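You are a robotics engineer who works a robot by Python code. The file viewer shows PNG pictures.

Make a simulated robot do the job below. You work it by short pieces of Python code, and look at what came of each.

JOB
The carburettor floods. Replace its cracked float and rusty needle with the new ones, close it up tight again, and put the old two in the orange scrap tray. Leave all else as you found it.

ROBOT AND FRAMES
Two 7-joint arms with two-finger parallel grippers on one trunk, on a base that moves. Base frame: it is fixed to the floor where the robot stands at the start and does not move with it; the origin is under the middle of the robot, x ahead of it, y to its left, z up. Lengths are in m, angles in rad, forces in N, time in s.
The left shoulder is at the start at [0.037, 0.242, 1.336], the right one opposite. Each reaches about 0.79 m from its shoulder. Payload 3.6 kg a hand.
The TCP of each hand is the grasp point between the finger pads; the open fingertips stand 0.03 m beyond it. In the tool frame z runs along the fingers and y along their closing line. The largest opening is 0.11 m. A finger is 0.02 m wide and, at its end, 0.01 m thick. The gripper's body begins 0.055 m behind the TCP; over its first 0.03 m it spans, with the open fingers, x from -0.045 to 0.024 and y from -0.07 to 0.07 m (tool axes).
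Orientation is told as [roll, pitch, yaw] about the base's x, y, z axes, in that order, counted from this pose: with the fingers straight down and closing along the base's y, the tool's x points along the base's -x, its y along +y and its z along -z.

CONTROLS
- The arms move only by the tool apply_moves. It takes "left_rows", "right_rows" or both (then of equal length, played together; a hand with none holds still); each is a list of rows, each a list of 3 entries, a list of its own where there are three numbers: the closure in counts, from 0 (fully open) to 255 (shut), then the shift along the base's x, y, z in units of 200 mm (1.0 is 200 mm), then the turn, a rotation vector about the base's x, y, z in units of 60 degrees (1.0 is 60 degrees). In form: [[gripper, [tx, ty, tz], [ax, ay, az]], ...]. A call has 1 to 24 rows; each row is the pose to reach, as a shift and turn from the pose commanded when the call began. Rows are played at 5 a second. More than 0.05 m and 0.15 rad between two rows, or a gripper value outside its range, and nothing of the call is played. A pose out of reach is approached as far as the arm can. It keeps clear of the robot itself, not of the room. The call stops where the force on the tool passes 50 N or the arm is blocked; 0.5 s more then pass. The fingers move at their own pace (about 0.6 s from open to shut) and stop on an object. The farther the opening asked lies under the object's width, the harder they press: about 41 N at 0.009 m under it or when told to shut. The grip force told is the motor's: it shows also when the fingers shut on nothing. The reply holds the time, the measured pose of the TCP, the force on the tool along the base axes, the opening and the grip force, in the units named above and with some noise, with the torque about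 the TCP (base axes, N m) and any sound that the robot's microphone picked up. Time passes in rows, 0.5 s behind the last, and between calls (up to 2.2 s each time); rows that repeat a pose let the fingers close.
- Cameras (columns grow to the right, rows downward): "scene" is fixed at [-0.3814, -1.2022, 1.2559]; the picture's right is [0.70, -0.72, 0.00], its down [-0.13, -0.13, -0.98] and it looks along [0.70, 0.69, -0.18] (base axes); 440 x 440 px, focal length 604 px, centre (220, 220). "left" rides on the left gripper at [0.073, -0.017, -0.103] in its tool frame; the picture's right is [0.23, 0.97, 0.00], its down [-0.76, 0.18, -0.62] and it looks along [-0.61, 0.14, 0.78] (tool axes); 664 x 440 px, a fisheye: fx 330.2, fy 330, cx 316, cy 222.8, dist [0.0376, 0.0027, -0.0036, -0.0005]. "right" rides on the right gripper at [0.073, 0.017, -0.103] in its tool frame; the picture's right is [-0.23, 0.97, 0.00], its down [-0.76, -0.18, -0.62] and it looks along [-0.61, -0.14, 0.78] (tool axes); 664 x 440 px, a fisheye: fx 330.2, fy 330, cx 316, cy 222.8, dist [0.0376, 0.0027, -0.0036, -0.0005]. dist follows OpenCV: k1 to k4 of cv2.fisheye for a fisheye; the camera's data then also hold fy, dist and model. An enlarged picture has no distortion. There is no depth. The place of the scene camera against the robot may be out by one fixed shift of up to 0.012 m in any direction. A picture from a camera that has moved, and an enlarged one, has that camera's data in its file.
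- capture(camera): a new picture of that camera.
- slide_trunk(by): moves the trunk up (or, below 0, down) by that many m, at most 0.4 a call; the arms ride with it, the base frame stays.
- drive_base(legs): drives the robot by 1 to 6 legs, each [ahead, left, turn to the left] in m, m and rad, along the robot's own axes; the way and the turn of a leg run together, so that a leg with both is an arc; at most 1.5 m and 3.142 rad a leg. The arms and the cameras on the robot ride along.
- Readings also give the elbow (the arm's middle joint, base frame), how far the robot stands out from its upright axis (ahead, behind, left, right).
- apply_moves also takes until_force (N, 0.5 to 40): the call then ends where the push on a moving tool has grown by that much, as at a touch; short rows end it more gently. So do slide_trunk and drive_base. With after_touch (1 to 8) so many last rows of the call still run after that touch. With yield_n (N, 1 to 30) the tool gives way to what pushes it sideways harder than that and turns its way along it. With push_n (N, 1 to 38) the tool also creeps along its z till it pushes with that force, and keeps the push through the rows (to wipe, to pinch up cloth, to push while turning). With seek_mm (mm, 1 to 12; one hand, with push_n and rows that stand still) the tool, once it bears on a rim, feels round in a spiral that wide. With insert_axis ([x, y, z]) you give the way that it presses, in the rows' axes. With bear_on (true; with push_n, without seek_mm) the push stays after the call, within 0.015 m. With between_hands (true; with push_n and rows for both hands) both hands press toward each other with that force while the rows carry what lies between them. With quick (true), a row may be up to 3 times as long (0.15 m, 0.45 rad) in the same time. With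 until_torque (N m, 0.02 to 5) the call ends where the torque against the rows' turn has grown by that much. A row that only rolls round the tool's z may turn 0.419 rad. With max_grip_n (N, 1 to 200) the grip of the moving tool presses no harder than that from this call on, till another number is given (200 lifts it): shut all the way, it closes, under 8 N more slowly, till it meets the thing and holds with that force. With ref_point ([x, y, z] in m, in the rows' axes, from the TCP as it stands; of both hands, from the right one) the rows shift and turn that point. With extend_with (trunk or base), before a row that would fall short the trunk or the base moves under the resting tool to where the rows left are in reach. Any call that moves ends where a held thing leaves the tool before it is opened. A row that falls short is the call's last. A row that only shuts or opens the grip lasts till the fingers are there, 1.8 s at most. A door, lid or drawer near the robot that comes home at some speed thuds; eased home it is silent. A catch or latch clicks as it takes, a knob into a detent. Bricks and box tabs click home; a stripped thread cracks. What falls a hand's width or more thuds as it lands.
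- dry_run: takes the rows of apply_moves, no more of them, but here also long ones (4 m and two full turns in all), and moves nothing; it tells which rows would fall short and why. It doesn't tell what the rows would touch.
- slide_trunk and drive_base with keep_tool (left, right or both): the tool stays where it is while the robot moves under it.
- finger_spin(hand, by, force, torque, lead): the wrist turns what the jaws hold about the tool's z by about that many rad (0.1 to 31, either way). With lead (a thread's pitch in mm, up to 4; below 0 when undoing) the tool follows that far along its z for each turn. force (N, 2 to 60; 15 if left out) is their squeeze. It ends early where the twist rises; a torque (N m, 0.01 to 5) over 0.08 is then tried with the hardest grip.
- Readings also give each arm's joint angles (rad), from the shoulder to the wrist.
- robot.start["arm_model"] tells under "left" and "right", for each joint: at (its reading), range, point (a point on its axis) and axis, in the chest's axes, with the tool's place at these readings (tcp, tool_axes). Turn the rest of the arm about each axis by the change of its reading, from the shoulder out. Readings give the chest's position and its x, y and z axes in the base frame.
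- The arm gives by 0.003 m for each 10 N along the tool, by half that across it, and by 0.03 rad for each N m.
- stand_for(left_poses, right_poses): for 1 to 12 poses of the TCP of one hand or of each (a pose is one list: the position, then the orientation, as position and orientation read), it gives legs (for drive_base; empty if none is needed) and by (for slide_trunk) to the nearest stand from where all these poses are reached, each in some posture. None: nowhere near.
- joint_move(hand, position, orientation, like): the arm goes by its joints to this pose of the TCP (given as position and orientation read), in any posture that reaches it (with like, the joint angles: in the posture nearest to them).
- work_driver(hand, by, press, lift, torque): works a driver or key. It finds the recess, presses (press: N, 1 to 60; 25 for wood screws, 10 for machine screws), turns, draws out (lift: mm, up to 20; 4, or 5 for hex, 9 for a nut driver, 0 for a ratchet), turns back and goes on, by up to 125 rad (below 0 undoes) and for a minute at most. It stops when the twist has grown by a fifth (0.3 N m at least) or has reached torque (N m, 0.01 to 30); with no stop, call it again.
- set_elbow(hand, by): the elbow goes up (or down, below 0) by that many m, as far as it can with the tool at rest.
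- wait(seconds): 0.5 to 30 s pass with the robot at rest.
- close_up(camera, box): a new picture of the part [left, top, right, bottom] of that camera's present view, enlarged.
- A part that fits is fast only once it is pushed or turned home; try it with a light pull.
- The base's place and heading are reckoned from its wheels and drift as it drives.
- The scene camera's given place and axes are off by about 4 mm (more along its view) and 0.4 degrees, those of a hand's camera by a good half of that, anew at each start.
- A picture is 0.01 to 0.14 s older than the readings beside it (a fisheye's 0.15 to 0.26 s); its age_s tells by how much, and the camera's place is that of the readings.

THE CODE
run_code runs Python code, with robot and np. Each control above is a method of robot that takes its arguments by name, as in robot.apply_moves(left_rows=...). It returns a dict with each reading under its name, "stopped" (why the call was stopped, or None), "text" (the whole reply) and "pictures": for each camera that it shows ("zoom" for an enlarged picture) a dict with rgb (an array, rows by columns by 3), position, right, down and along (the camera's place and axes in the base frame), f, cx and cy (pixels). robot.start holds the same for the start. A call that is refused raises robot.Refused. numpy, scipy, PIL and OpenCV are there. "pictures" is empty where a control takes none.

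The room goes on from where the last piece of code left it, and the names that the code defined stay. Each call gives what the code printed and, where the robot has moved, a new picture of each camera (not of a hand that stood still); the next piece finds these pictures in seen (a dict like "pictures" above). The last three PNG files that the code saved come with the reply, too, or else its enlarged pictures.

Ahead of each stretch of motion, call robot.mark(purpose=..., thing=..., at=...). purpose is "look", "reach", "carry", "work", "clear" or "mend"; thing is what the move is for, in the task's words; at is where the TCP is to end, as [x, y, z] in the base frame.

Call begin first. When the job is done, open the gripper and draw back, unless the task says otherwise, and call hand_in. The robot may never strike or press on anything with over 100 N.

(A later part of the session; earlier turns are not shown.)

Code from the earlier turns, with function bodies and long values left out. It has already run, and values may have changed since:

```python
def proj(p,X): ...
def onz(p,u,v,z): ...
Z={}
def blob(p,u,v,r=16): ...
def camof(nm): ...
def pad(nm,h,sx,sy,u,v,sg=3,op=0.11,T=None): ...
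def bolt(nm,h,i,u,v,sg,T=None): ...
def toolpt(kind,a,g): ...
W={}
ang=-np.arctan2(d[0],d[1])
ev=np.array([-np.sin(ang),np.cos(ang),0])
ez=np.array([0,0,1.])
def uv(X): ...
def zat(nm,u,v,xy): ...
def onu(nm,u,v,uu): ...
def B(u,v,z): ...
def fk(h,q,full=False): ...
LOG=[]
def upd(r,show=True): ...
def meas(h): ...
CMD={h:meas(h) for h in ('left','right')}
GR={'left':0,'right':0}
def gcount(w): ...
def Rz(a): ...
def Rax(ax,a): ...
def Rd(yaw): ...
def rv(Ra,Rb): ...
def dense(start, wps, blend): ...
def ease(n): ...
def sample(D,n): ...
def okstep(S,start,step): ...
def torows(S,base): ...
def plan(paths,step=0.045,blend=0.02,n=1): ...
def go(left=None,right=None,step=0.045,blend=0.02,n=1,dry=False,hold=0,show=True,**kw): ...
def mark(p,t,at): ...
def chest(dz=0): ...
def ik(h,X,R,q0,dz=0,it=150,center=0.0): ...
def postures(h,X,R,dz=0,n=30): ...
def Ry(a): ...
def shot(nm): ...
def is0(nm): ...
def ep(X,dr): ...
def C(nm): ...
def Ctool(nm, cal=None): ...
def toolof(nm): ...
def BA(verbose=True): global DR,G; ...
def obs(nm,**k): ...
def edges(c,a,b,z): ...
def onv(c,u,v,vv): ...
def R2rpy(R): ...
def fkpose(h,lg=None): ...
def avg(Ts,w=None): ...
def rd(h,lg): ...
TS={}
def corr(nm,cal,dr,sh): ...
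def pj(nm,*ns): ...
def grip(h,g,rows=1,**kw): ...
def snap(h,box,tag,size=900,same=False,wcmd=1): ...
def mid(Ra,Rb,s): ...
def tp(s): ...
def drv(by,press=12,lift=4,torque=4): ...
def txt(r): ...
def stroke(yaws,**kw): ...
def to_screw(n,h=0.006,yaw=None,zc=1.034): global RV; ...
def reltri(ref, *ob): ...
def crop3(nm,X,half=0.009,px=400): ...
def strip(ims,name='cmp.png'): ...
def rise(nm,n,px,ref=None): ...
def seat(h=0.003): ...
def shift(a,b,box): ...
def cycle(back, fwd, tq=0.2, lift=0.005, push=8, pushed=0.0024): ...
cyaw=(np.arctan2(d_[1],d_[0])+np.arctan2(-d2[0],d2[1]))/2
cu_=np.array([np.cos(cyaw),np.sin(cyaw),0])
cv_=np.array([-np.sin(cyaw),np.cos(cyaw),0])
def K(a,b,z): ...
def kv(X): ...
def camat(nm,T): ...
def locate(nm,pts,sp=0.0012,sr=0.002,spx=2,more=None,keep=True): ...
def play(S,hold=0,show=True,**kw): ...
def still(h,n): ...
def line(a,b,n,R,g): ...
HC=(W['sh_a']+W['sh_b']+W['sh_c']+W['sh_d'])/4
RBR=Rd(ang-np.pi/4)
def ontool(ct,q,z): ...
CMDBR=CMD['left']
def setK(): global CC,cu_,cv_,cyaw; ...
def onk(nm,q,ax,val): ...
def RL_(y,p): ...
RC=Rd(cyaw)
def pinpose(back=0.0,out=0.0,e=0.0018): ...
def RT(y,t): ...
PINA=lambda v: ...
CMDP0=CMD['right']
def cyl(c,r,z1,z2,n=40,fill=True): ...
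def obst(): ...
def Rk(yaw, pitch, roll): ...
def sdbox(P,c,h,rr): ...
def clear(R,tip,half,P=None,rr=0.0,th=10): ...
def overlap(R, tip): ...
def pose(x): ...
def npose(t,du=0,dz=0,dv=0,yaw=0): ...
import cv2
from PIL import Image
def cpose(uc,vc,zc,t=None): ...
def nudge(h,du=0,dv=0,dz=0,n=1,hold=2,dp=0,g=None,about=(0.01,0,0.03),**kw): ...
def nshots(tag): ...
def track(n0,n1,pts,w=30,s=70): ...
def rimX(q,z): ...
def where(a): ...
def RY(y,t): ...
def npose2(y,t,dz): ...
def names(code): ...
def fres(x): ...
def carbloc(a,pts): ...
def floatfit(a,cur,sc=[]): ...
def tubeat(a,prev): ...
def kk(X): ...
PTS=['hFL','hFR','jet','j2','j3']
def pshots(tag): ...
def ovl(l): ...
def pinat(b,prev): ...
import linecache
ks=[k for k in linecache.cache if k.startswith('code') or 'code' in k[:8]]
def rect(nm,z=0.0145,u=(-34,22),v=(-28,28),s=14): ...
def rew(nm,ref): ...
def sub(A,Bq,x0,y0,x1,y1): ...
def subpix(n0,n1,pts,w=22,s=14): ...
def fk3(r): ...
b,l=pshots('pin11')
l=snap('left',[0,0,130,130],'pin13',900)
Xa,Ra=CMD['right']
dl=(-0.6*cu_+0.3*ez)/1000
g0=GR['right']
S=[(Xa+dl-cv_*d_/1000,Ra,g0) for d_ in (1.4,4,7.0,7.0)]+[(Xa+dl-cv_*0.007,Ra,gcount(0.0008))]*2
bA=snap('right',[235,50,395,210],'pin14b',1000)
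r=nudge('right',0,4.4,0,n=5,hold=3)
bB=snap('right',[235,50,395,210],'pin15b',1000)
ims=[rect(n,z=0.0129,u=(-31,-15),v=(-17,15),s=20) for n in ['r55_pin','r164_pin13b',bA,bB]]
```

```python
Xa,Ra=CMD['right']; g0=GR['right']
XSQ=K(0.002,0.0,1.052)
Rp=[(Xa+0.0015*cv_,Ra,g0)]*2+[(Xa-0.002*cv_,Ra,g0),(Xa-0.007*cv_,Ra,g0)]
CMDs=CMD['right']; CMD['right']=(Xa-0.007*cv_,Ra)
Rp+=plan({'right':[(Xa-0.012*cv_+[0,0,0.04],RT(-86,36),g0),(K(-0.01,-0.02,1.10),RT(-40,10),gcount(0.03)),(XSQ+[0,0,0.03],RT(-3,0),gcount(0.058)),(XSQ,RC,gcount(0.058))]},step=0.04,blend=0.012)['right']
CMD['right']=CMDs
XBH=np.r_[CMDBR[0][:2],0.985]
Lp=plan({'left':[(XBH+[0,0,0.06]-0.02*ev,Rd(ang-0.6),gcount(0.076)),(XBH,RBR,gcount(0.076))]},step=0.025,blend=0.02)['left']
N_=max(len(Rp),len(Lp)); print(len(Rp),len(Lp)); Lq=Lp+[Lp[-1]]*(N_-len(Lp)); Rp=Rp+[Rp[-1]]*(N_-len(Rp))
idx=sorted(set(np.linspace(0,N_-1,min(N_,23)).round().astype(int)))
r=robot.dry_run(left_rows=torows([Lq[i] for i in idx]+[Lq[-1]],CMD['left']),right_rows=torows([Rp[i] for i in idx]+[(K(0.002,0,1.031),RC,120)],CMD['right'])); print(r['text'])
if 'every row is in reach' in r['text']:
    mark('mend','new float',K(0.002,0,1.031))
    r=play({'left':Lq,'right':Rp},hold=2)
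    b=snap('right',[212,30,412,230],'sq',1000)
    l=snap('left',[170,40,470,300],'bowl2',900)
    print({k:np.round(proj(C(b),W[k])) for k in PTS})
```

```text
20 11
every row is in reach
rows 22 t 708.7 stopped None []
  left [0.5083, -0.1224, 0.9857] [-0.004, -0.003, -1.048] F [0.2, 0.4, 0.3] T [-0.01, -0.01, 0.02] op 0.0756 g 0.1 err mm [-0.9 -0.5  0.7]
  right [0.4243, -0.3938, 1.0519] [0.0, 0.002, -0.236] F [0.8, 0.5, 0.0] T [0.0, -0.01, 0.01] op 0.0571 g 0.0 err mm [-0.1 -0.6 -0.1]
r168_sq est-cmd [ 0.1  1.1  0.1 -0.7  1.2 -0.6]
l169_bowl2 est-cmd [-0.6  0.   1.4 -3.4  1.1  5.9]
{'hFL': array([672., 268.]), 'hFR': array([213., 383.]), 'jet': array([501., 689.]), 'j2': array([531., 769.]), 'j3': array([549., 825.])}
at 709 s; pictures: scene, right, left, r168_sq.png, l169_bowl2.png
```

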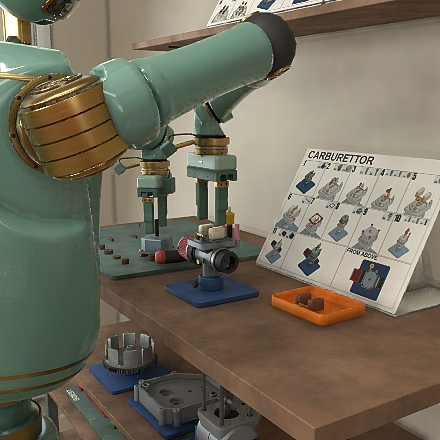

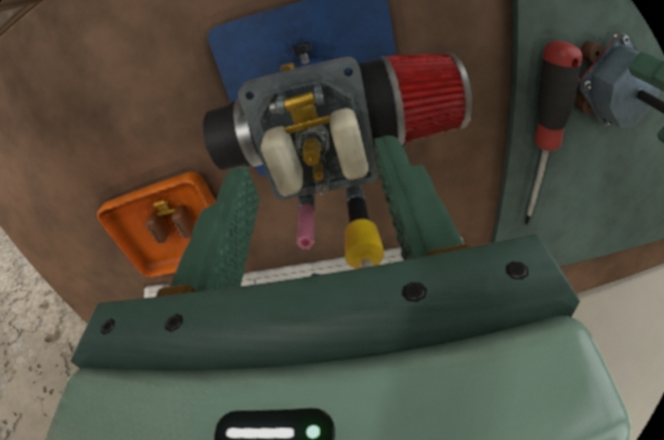

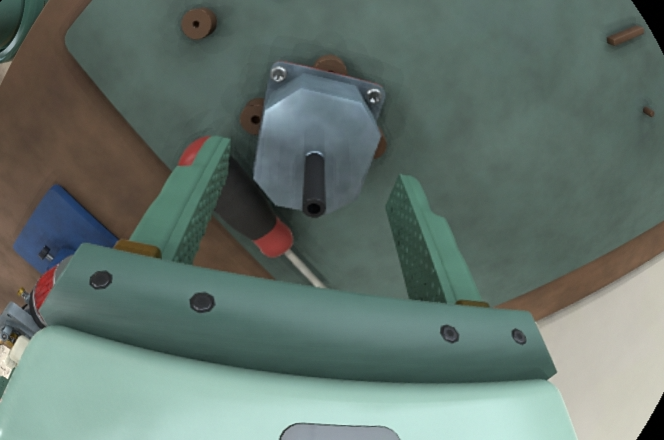

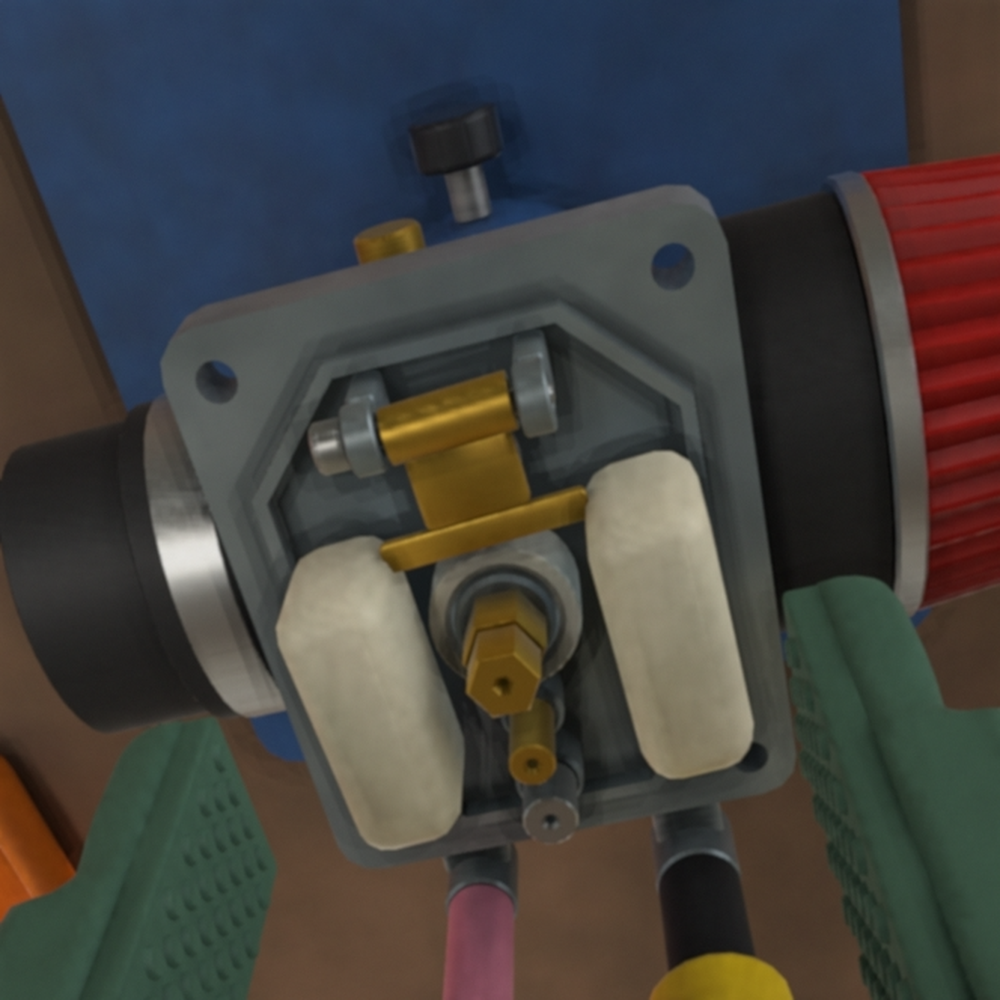

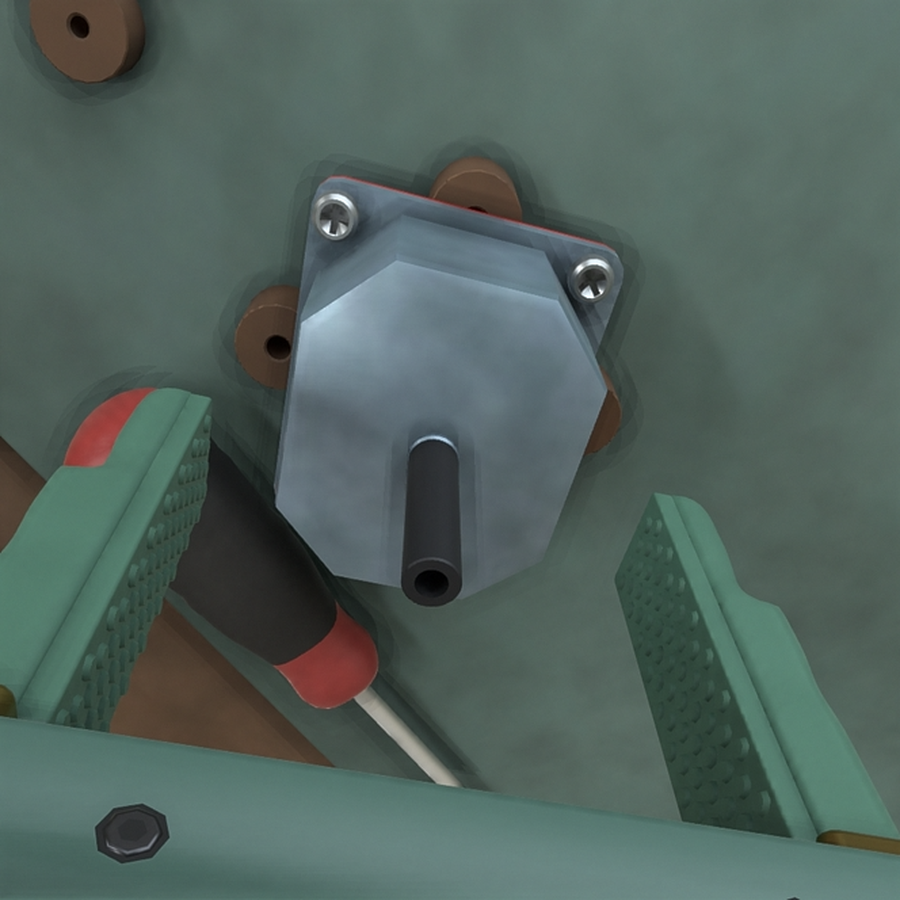

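```python
T=carbloc(b,dict(hFL=(673,266),hFR=(216,382),jet=(502,686),j2=(533,764),j3=(550,822))); tk=kk(T[0]); print('right tcp',tk,np.degrees(rv(RC,T[1])))
zh=0.9118
sFR=onz(C(l),335,216,zh); sFL=onz(C(l),592,279,zh); print('screw spacing',np.linalg.norm(sFL-sFR))
dv_=(sFL-sFR)/np.linalg.norm(sFL-sFR); du_=np.array([dv_[1],-dv_[0],0]); ctr=(sFL+sFR)/2+0.031*du_; yb=np.arctan2(du_[1],du_[0])
print('bowl centre',np.round(uv(ctr),4),'yaw',np.degrees(yb-ang),'cmd',np.round(uv(CMD['left'][0]),4),'hose',np.round(uv(onz(C(l),432,580,0.9795)),4))
Xa,Ra=CMD['right']; Xr=Xa+((2-tk[0])*cu_-tk[1]*cv_)/1000+[0,0,-0.019]
eL=TS[shot(l)][0]-CMD['left'][0]
XBG2=np.r_[ctr[:2]-eL[:2],0.9472]; RBG2=Rd(yb-0.003)
Rp=plan({'right':[(Xr,Ra)]},step=0.006)['right']; Lp=plan({'left':[(XBG2+[0,0,0.015],RBG2),(XBG2,RBG2)]},step=0.01,blend=0.003)['left']
r=play({'left':Lp,'right':Rp},hold=1)
r=grip('right',255,rows=1,max_grip_n=5)
b=snap('right',[212,60,412,260],'sq2',1000)
l=snap('left',[170,60,470,300],'bowl3',900)
```

```text
locate d [-0.1 -0.1  0.9  0.   0.1 -0.4] res [-0.   0.3 -0.3 -1.2  0.9 -0.1 -1.   1.7  0.3 -0.5]
right tcp [ 1.71  0.78 65.13] [-0.0389  0.0737 -0.0579]
screw spacing 0.052068650929955926
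bowl centre [0.5234 0.0174 0.9118] yaw -44.40738269296071 cmd [0.5233 0.0177 0.985 ] hose [0.5247 0.0174 0.9795]
rows 7 t 710.2 stopped None []
  left [0.5097, -0.124, 0.9484] [-0.005, 0.001, -1.041] F [0.2, -0.6, -1.6] T [0.03, 0.02, -0.03] op 0.0756 g 0.1 err mm [ 0.  -1.7  1.2]
  right [0.4245, -0.3931, 1.0336] [0.0, 0.002, -0.237] F [0.1, 0.6, 0.2] T [-0.02, 0.03, -0.01] op 0.0571 g 0.0 err mm [0.  1.  0.6]
t 711.9 stopped None
  right [0.4251, -0.394, 1.0336] [0.003, 0.0, -0.242] F [-0.5, 0.1, 0.7] T [0.02, 0.0, 0.05] op 0.0477 g 5.5
r170_sq2 est-cmd [ 0.1  0.7  0.8  3.5 -0.9 -4. ]
l171_bowl3 est-cmd [-0.6 -0.7  1.4 -1.5  3.7  5.8]
at 712 s; pictures: scene, right, left, r170_sq2.png, l171_bowl3.png
```

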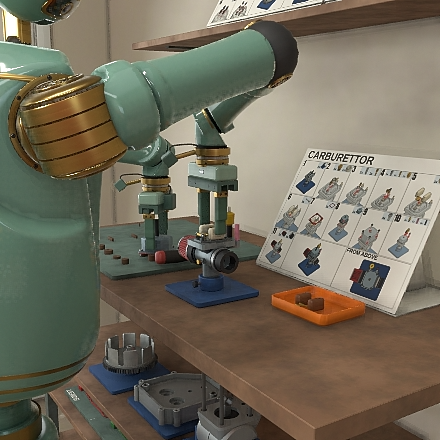

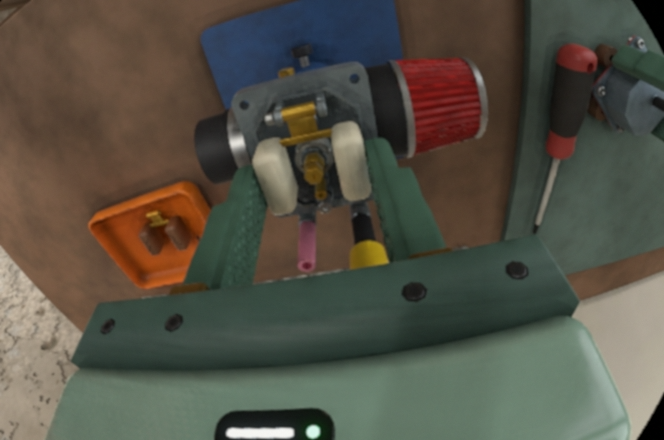

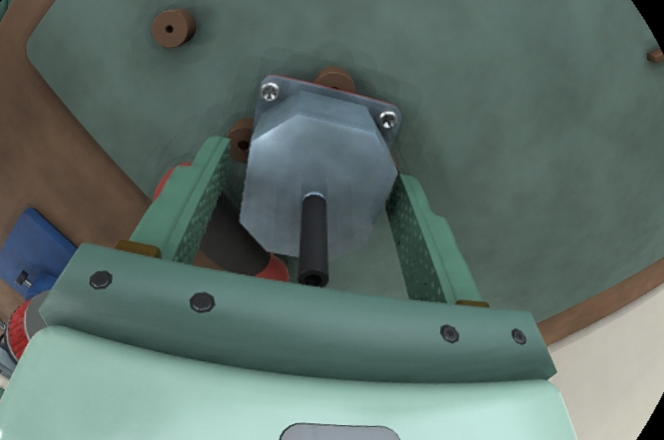

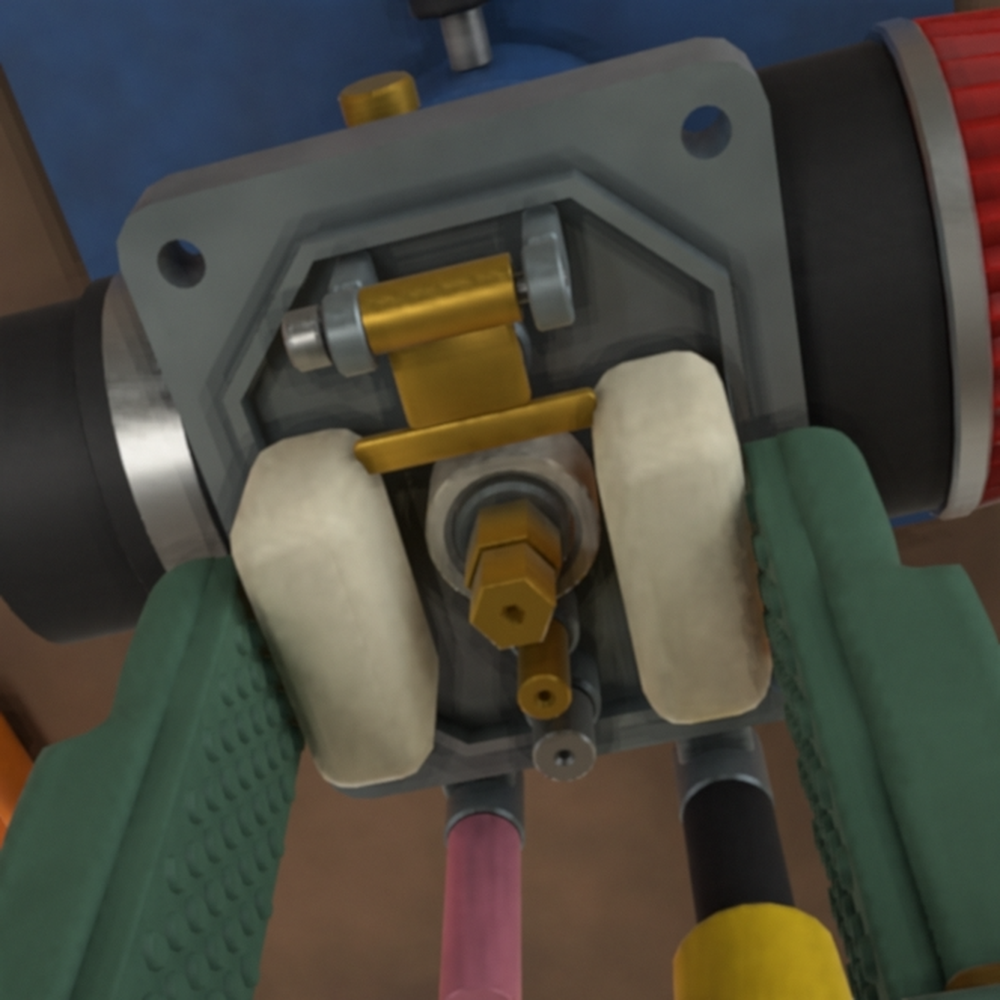

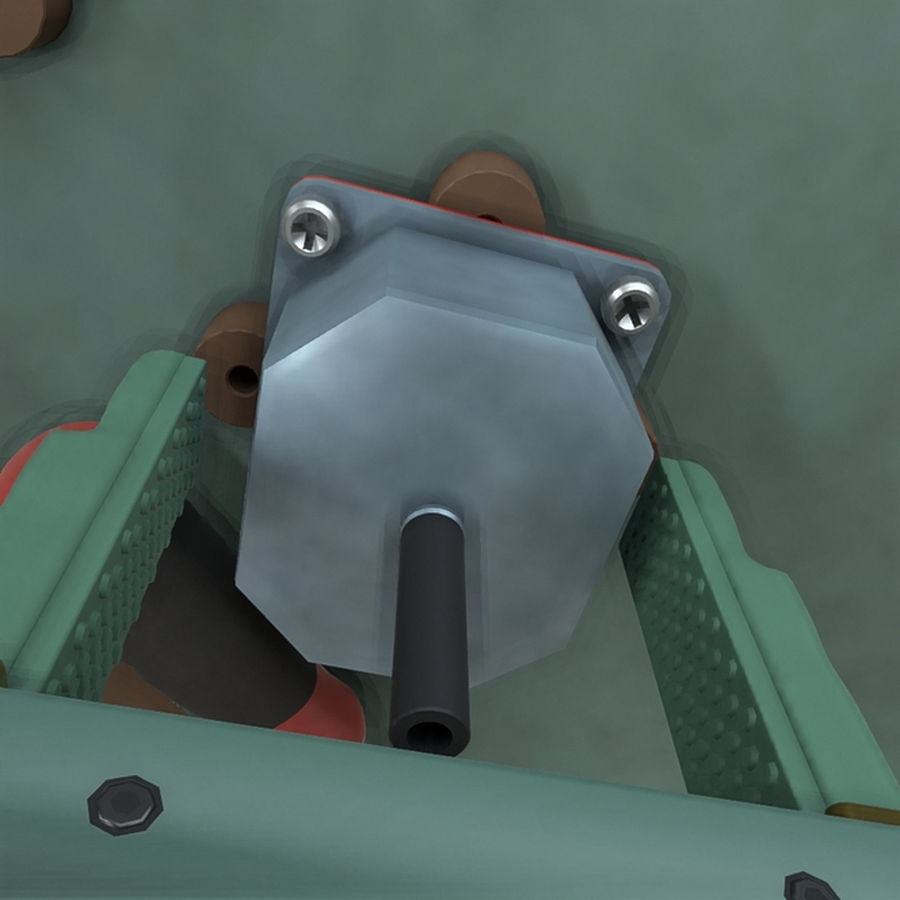

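```python
T=carbloc(b,dict(hFL=(706,131),hFR=(182,263),jet=(512,613),j2=(545,695),j3=(563,757))); tk=kk(T[0]); print('right tcp',tk,np.degrees(rv(RC,T[1])))
ims=[rect(n,z=0.0129,u=(-32,-8),v=(-17,15),s=20) for n in ['r168_sq',b]]
for im in ims:
    for vv in (-14.3,-11.2,-7.1,7.1,11.2): cv2.line(im,(0,int((15-vv)*20)),(480,int((15-vv)*20)),(0,255,0),1)
Image.fromarray(np.hstack(ims)).save('cmp.png')
```

```text
locate d [ 0.1 -0.6  0.7 -0.2  0.2  0.4] res [-0.5  0.3 -0.8 -0.5  0.2  0.2 -0.6  1.6  1.7 -1.5]
right tcp [ 2.48 -0.73 46.39] [ 0.193  -0.0393 -0.2053]
at 712 s; pictures: cmp.png
```

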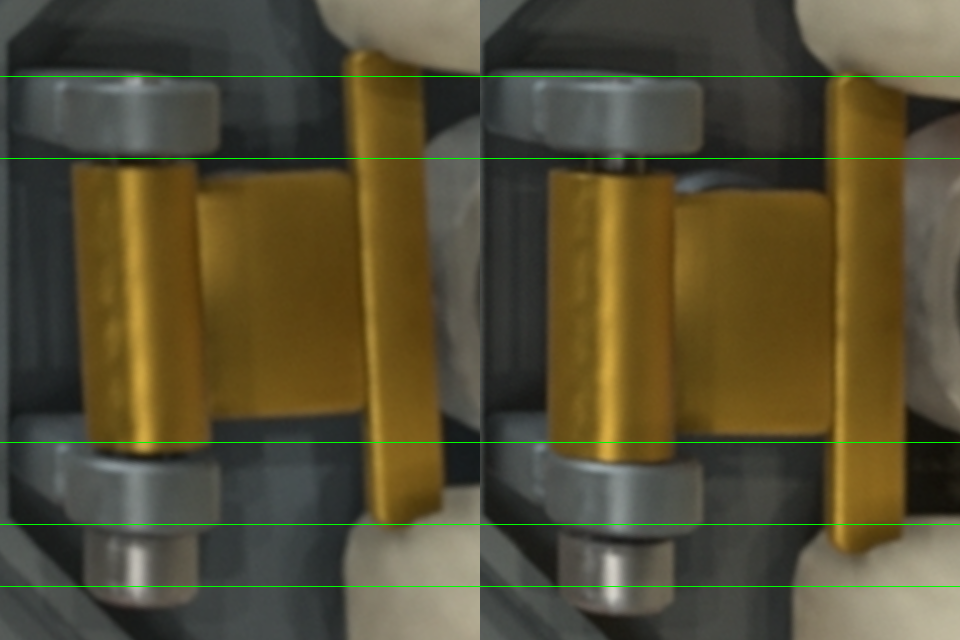

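```python
r=nudge('right',0,0.8,0,n=1,hold=2)
b1=snap('right',[212,60,412,260],'sq3',1000); T=pinat(b1,b)
r=grip('right',gcount(0.057),rows=2)
b2=snap('right',[212,60,412,260],'sq4',1000); T=pinat(b2,b1)
ims=[rect(n,z=0.0129,u=(-32,-8),v=(-17,15),s=20) for n in ['r168_sq',b1,b2]]
for im in ims:
    for vv in (-15.3,-11.2,-7.7,6.7,11.2): cv2.line(im,(0,int((15-vv)*20)),(480,int((15-vv)*20)),(0,255,0),1)
Image.fromarray(np.hstack(ims)).save('cmp.png')
```

```text
rows 3 t 712.6 stopped None []
  right [0.4245, -0.3917, 1.0343] [0.004, 0.0, -0.239] F [0.3, 0.1, 0.7] T [0.02, -0.01, -0.01] op 0.0477 g 5.0 err mm [-0.2  1.6  1.3]
  mean [0.12, -0.1, 0.1]
r172_sq3 est-cmd [-0.1  1.1  1.1  4.1 -0.7 -2.4]
locate d [ 0.2 -1.   0.5 -0.7  0.1 -1.2] res [ 0.9 -1.4 -4.8  1.6  1.2  0.   0.7 -0.2  1.   0.7]
tip [-29.17   0.17  17.91] neck [-7.96 -0.37 18.07]
t 713.4 stopped None
  right [0.425, -0.3916, 1.0338] [0.004, 0.0, -0.239] F [0.0, -0.5, 0.0] T [0.02, 0.01, 0.02] op 0.0566 g 0.0
r173_sq4 est-cmd [ 0.1  1.6  0.6  4.  -0.1 -2.6]
locate d [ 0.6 -1.5  0.4 -0.   0.  -0.2] res [ 0.2  0.2  0.2  0.4 -0.5  0.1 -0.3 -0.5]
tip [-28.57   0.21  17.49] neck [-7.35 -0.32 17.63]
at 713 s; pictures: scene, right, r172_sq3.png, r173_sq4.png, cmp.png
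```

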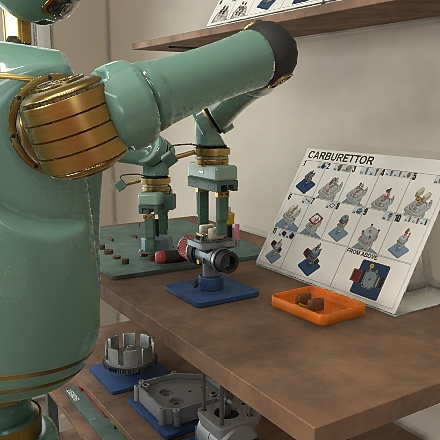

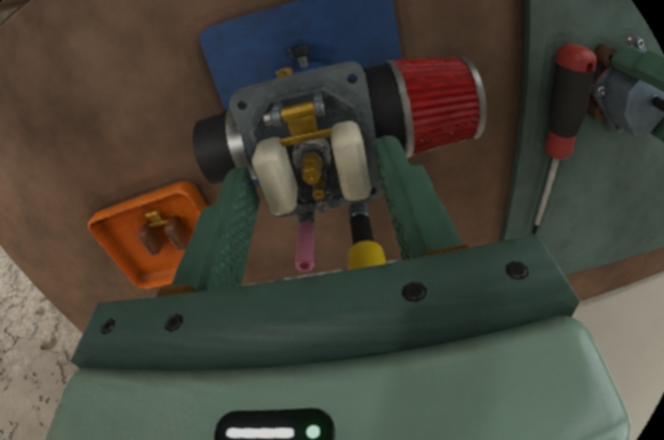

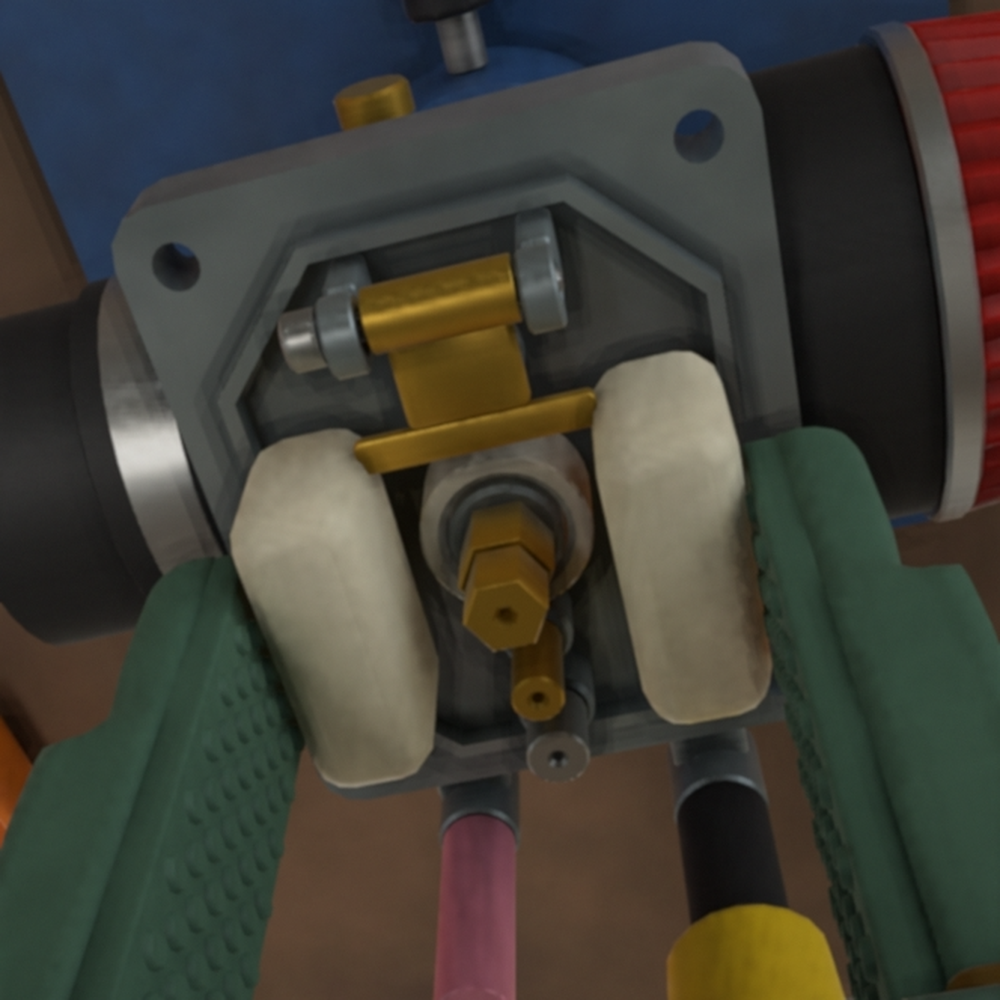

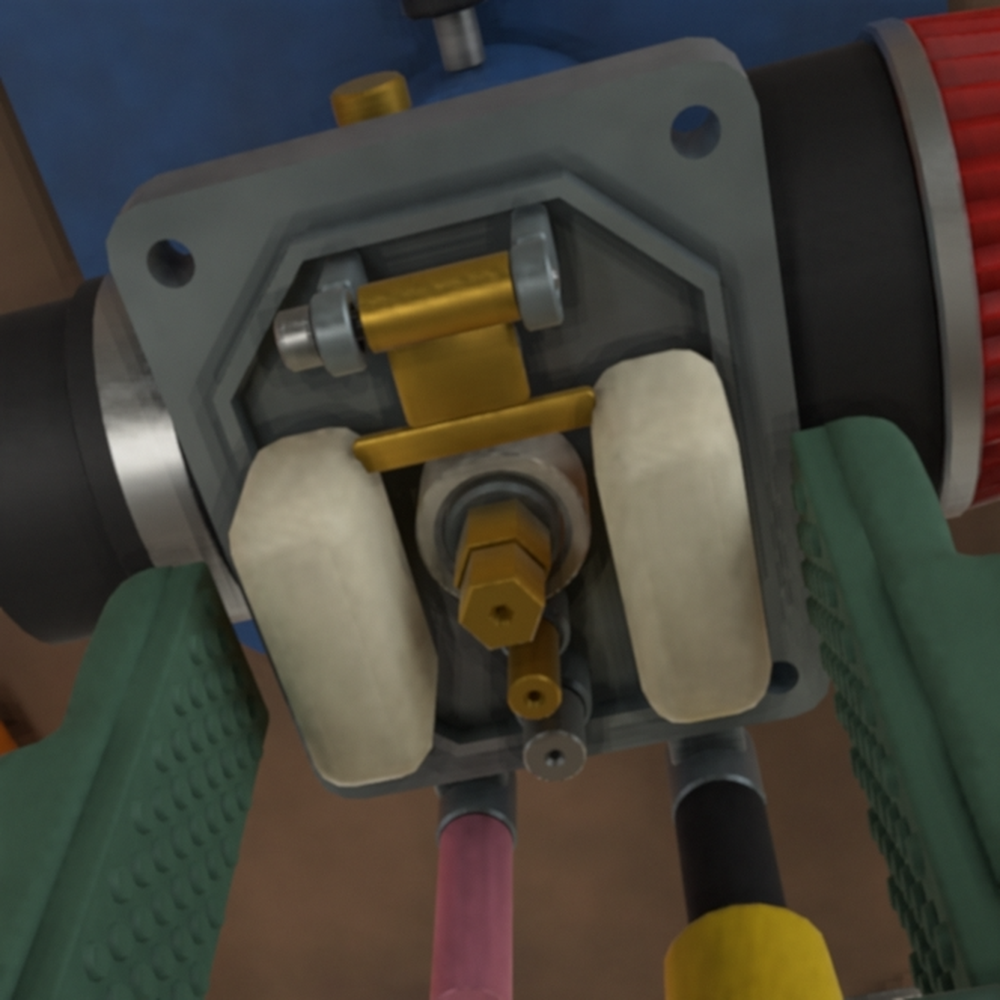

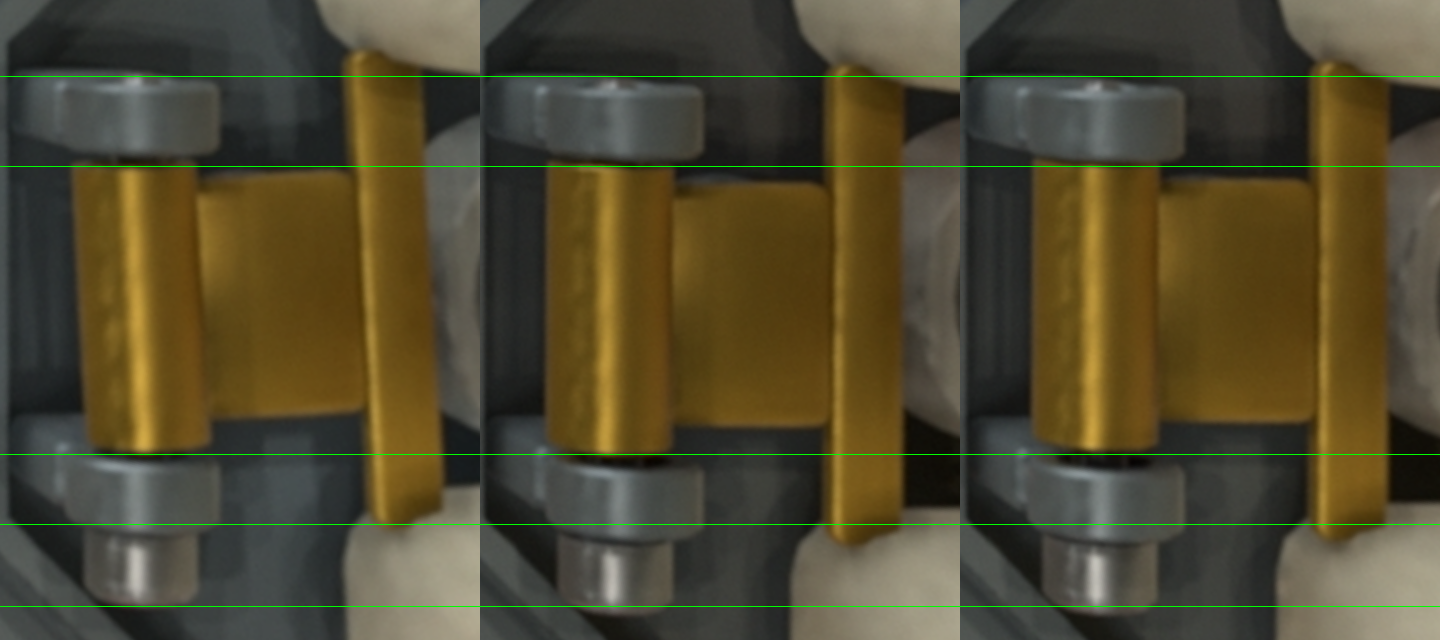

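```python
for e in LOG:
    if 560<e.get('time_s',0)<569: print(e['time_s'],np.round(uv(np.array(e['right_position'])),3),e['right_orientation'],e['right_opening'])
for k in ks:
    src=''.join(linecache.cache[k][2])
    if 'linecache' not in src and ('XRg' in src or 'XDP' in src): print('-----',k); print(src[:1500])
Image.fromarray(Z['r47_bowl']['rgb']).save('ref0.png')
```

```text
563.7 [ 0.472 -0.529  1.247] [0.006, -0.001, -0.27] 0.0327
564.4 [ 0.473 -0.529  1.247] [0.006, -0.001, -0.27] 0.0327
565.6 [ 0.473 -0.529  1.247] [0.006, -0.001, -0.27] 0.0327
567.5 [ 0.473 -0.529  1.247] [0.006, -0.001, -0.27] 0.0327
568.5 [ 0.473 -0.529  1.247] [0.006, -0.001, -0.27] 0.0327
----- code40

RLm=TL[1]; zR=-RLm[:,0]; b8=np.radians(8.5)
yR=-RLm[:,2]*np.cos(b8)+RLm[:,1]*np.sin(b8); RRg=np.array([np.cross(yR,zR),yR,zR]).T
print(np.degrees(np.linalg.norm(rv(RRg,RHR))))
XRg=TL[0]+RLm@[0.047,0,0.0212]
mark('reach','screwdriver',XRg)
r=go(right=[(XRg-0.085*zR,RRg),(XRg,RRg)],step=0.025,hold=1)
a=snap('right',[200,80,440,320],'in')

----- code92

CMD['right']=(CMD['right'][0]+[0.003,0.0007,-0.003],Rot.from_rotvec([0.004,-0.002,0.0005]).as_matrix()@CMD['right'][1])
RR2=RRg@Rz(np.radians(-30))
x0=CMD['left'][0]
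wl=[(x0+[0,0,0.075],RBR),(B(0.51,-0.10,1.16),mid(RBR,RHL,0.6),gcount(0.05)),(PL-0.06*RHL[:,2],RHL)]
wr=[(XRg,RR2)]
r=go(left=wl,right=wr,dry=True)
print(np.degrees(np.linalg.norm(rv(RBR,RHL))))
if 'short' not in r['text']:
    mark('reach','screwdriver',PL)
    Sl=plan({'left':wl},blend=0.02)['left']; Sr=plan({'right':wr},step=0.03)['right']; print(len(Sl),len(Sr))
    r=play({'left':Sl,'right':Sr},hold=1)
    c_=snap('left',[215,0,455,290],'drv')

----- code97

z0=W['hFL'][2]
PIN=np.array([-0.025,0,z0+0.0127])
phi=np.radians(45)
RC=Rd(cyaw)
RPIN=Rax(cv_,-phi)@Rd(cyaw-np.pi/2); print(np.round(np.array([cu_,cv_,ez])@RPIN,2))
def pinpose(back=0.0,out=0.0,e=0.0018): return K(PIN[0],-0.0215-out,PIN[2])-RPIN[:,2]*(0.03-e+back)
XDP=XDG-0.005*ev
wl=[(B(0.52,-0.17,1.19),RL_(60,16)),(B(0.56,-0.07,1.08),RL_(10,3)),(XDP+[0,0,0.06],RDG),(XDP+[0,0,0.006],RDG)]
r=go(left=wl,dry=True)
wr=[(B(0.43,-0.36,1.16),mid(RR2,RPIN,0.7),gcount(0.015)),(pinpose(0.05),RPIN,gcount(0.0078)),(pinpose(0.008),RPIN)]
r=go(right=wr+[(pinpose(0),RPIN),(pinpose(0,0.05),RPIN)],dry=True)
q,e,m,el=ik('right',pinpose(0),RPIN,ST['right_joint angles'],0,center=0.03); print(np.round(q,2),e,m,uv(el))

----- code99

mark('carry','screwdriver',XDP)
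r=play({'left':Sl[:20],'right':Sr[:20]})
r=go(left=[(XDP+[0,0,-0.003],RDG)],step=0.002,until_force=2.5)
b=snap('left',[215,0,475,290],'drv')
at 713 s; pictures: ref0.png
```

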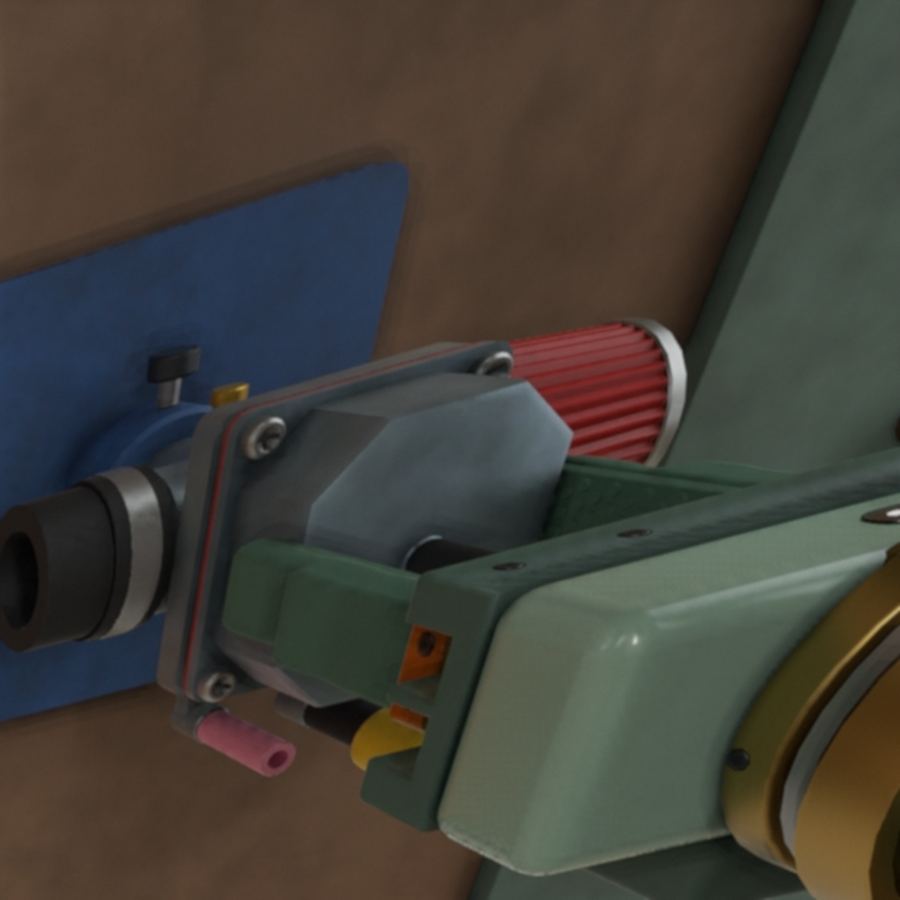

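```python
Xa,Ra=CMD['right']; XRW=B(0.472,-0.529,1.247); RRW=Rd(ang)
mark('clear','new float',XRW)
Rp=plan({'right':[(Xa+[0,0,0.07],Ra),(B(0.49,-0.40,1.19),RRW),(XRW,RRW)]},step=0.04,blend=0.025)['right']
r=play({'right':Rp})
mark('reach','float bowl',CMD['left'][0])
r=grip('left',255,rows=1,max_grip_n=35)
lB0=snap('left',[170,60,470,300],'bowl4',900)
mark('carry','float bowl',K(0,0,1.0325))
r=go(left=[(CMD['left'][0]+[0,0,0.018],CMD['left'][1])],step=0.005)
l=snap('left',[170,60,470,300],'bowl5',900)
p=proj(seen['scene'],np.r_[HC[:2],0.93]); c=snap('scene',[p[0]-32,p[1]-36,p[0]+32,p[1]+28],'bowl5',1000)
```

```text
rows 13 t 716.4 stopped None []
  right [0.3146, -0.6357, 1.2497] [0.003, -0.001, -0.271] F [-0.2, -0.1, 0.5] T [0.02, -0.01, 0.01] op 0.0566 g 0.2 err mm [-0.  -0.4  2.7]
t 717.1 stopped None
  left [0.5101, -0.1237, 0.948] [-0.007, 0.002, -1.043] F [0.1, 0.1, 0.5] T [-0.02, 0.0, 0.0] op 0.0575 g 24.8
l174_bowl4 est-cmd [-0.   0.1  0.2 -1.1  5.9  5.4]
rows 6 t 718.5 stopped None
["left joints allow a turn about the tool's z of: [3.665, -2.443]"]
  left [0.5096, -0.1235, 0.9653] [-0.007, 0.003, -1.041] F [-0.2, -0.2, -1.5] T [0.01, 0.02, -0.02] op 0.0574 g 32.3 err mm [-0.1 -1.2  0.1]
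l175_bowl5 est-cmd [ 0.2 -0.6  0.1 -0.3  6.7  5.5]
s176_bowl5
at 719 s; pictures: scene, right, left, l174_bowl4.png, l175_bowl5.png, s176_bowl5.png
```

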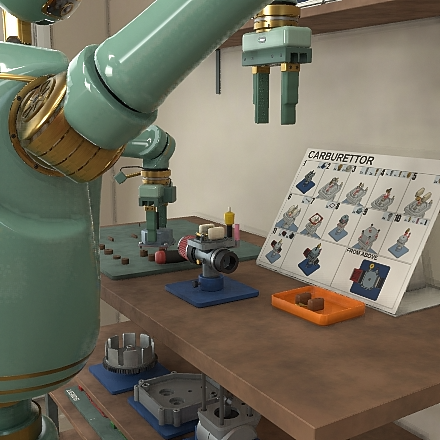

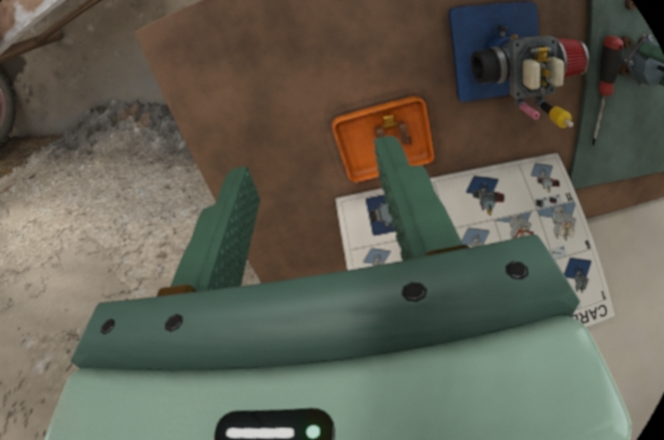

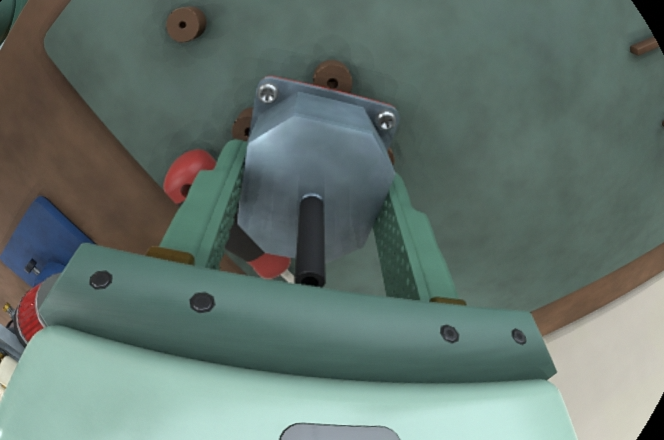

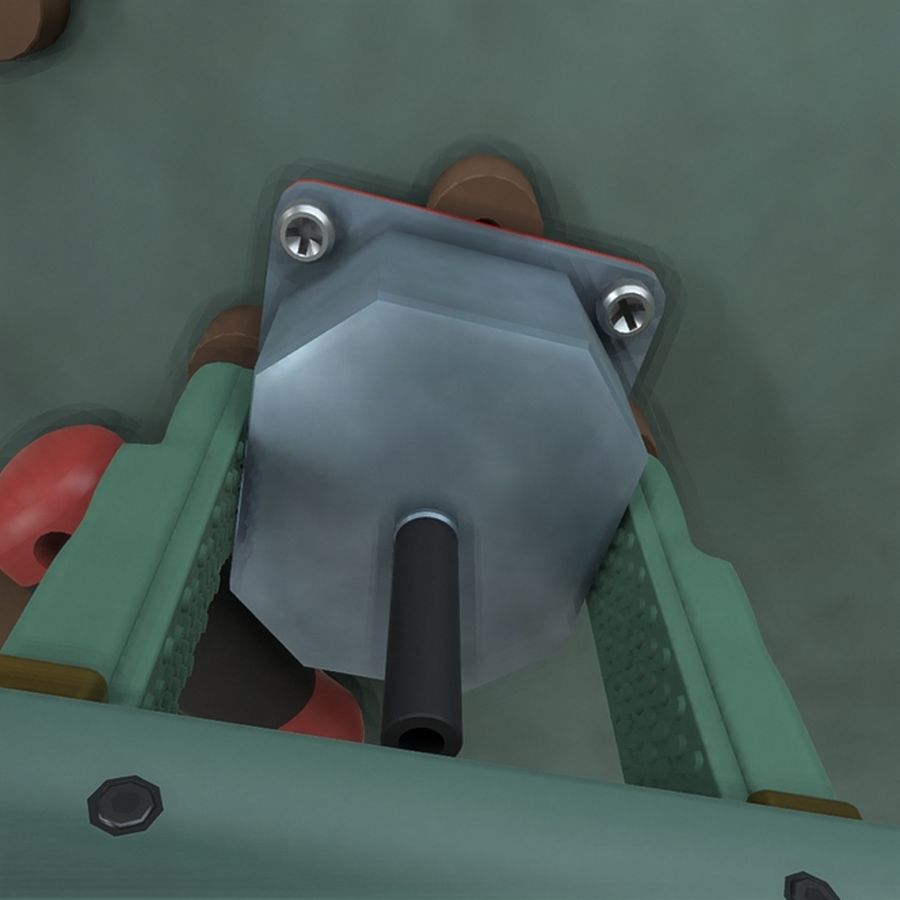

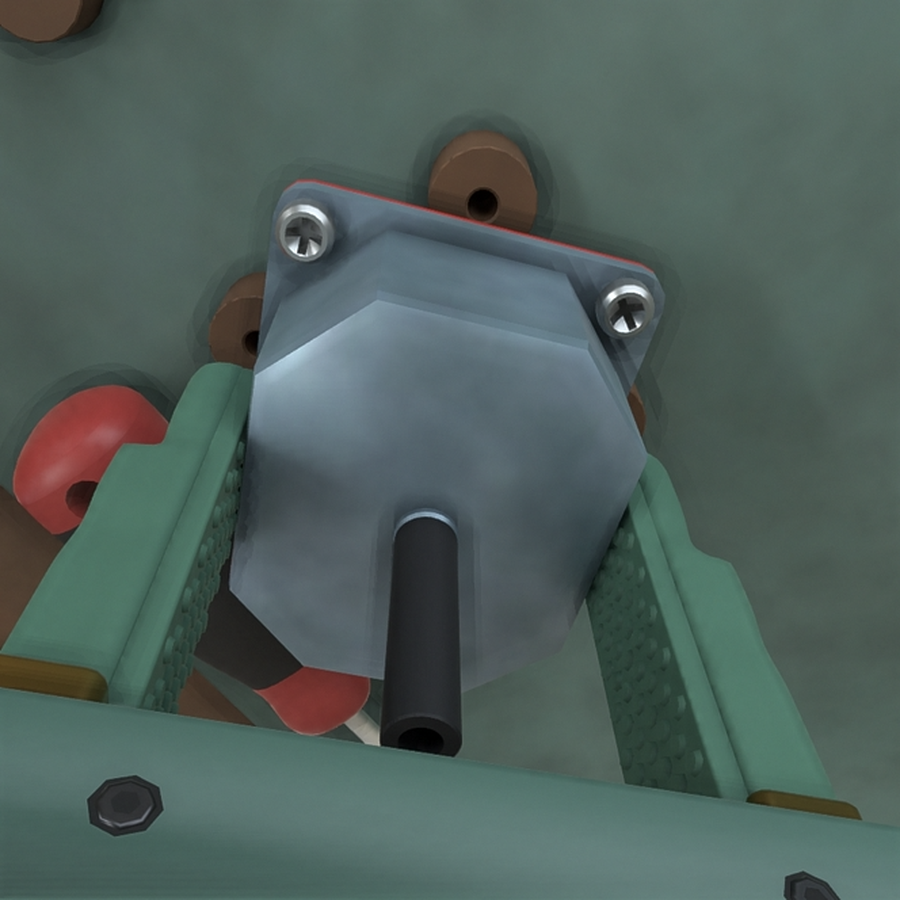

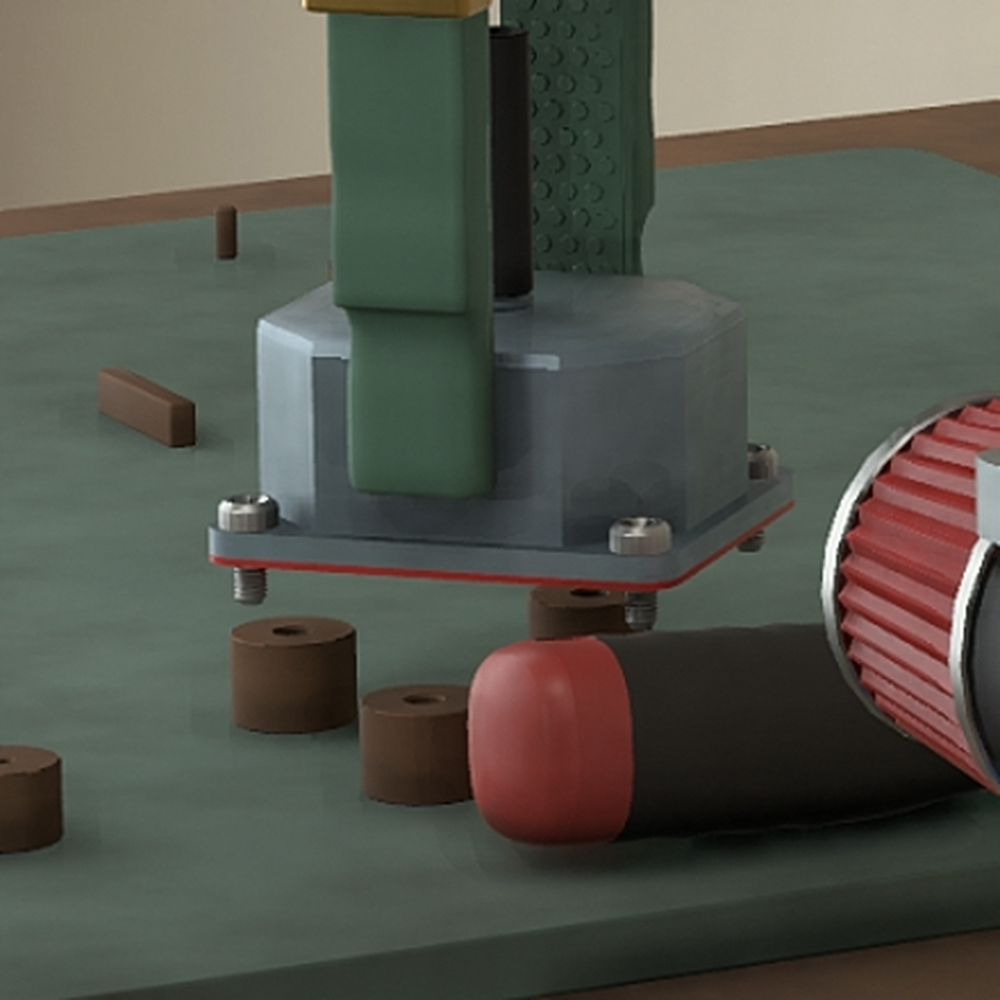

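```python
def bowl_in_tool(l,qa,qb):
    ct=Ctool(l); best=None
    for z in np.arange(0.030,0.052,0.0001):
        A_,B_=ontool(ct,qa,z),ontool(ct,qb,z); e=abs(np.linalg.norm(A_-B_)-0.052)
        if best is None or e<best[0]: best=(e,A_,B_)
    return best[1],best[2]
A_,B_=bowl_in_tool(l,(305,235),(627,312)); print(np.round(A_*1000,1),np.round(B_*1000,1))
print('hose',np.round(ontool(Ctool(l),(421,740),A_[2]-0.0677)*1000,1))
Xa,Ra=CMD['left']; XBH=K(-0.0005,0,1.075)
path=[(Xa+[0,0,0.06],Ra),(B(0.51,-0.09,1.105),Rd(cyaw-0.25)),(K(-0.006,0.03,1.108),RC),(K(-0.002,0,1.10),RC),(XBH,RC)]
r=go(left=path,dry=True,step=0.035)
if 'every row is in reach' in r['text']:
    r=go(left=path,step=0.033,blend=0.015,hold=2)
    l=snap('left',[190,30,450,290],'bowl6',1000)
    c=snap('scene',[180,195,245,260],'bowl6',1000)
    print({k:np.round(proj(C(l),W[k])) for k in ['hFL','hFR']})
```

```text
[ 30.7 -26.3  35.4] [30.7 25.7 35.4]
hose [ -1.6   0.  -32.3]
16 rows: every row is in reach
rows 19 t 722.4 stopped None
["left joints allow a turn about the tool's z of: [5.585, -1.745]"]
  left [0.423, -0.3933, 1.0751] [0.0, 0.006, -0.231] F [-0.8, -0.7, -1.1] T [-0.03, -0.01, 0.0] op 0.0574 g 32.3 err mm [ 1.  -0.7  0.1]
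l177_bowl6 est-cmd [ 0.7 -0.2  0.3  0.8  4.2  6.7]
s178_bowl6
{'hFL': array([672., 294.]), 'hFR': array([361., 213.])}
at 722 s; pictures: scene, left, l177_bowl6.png, s178_bowl6.png
```

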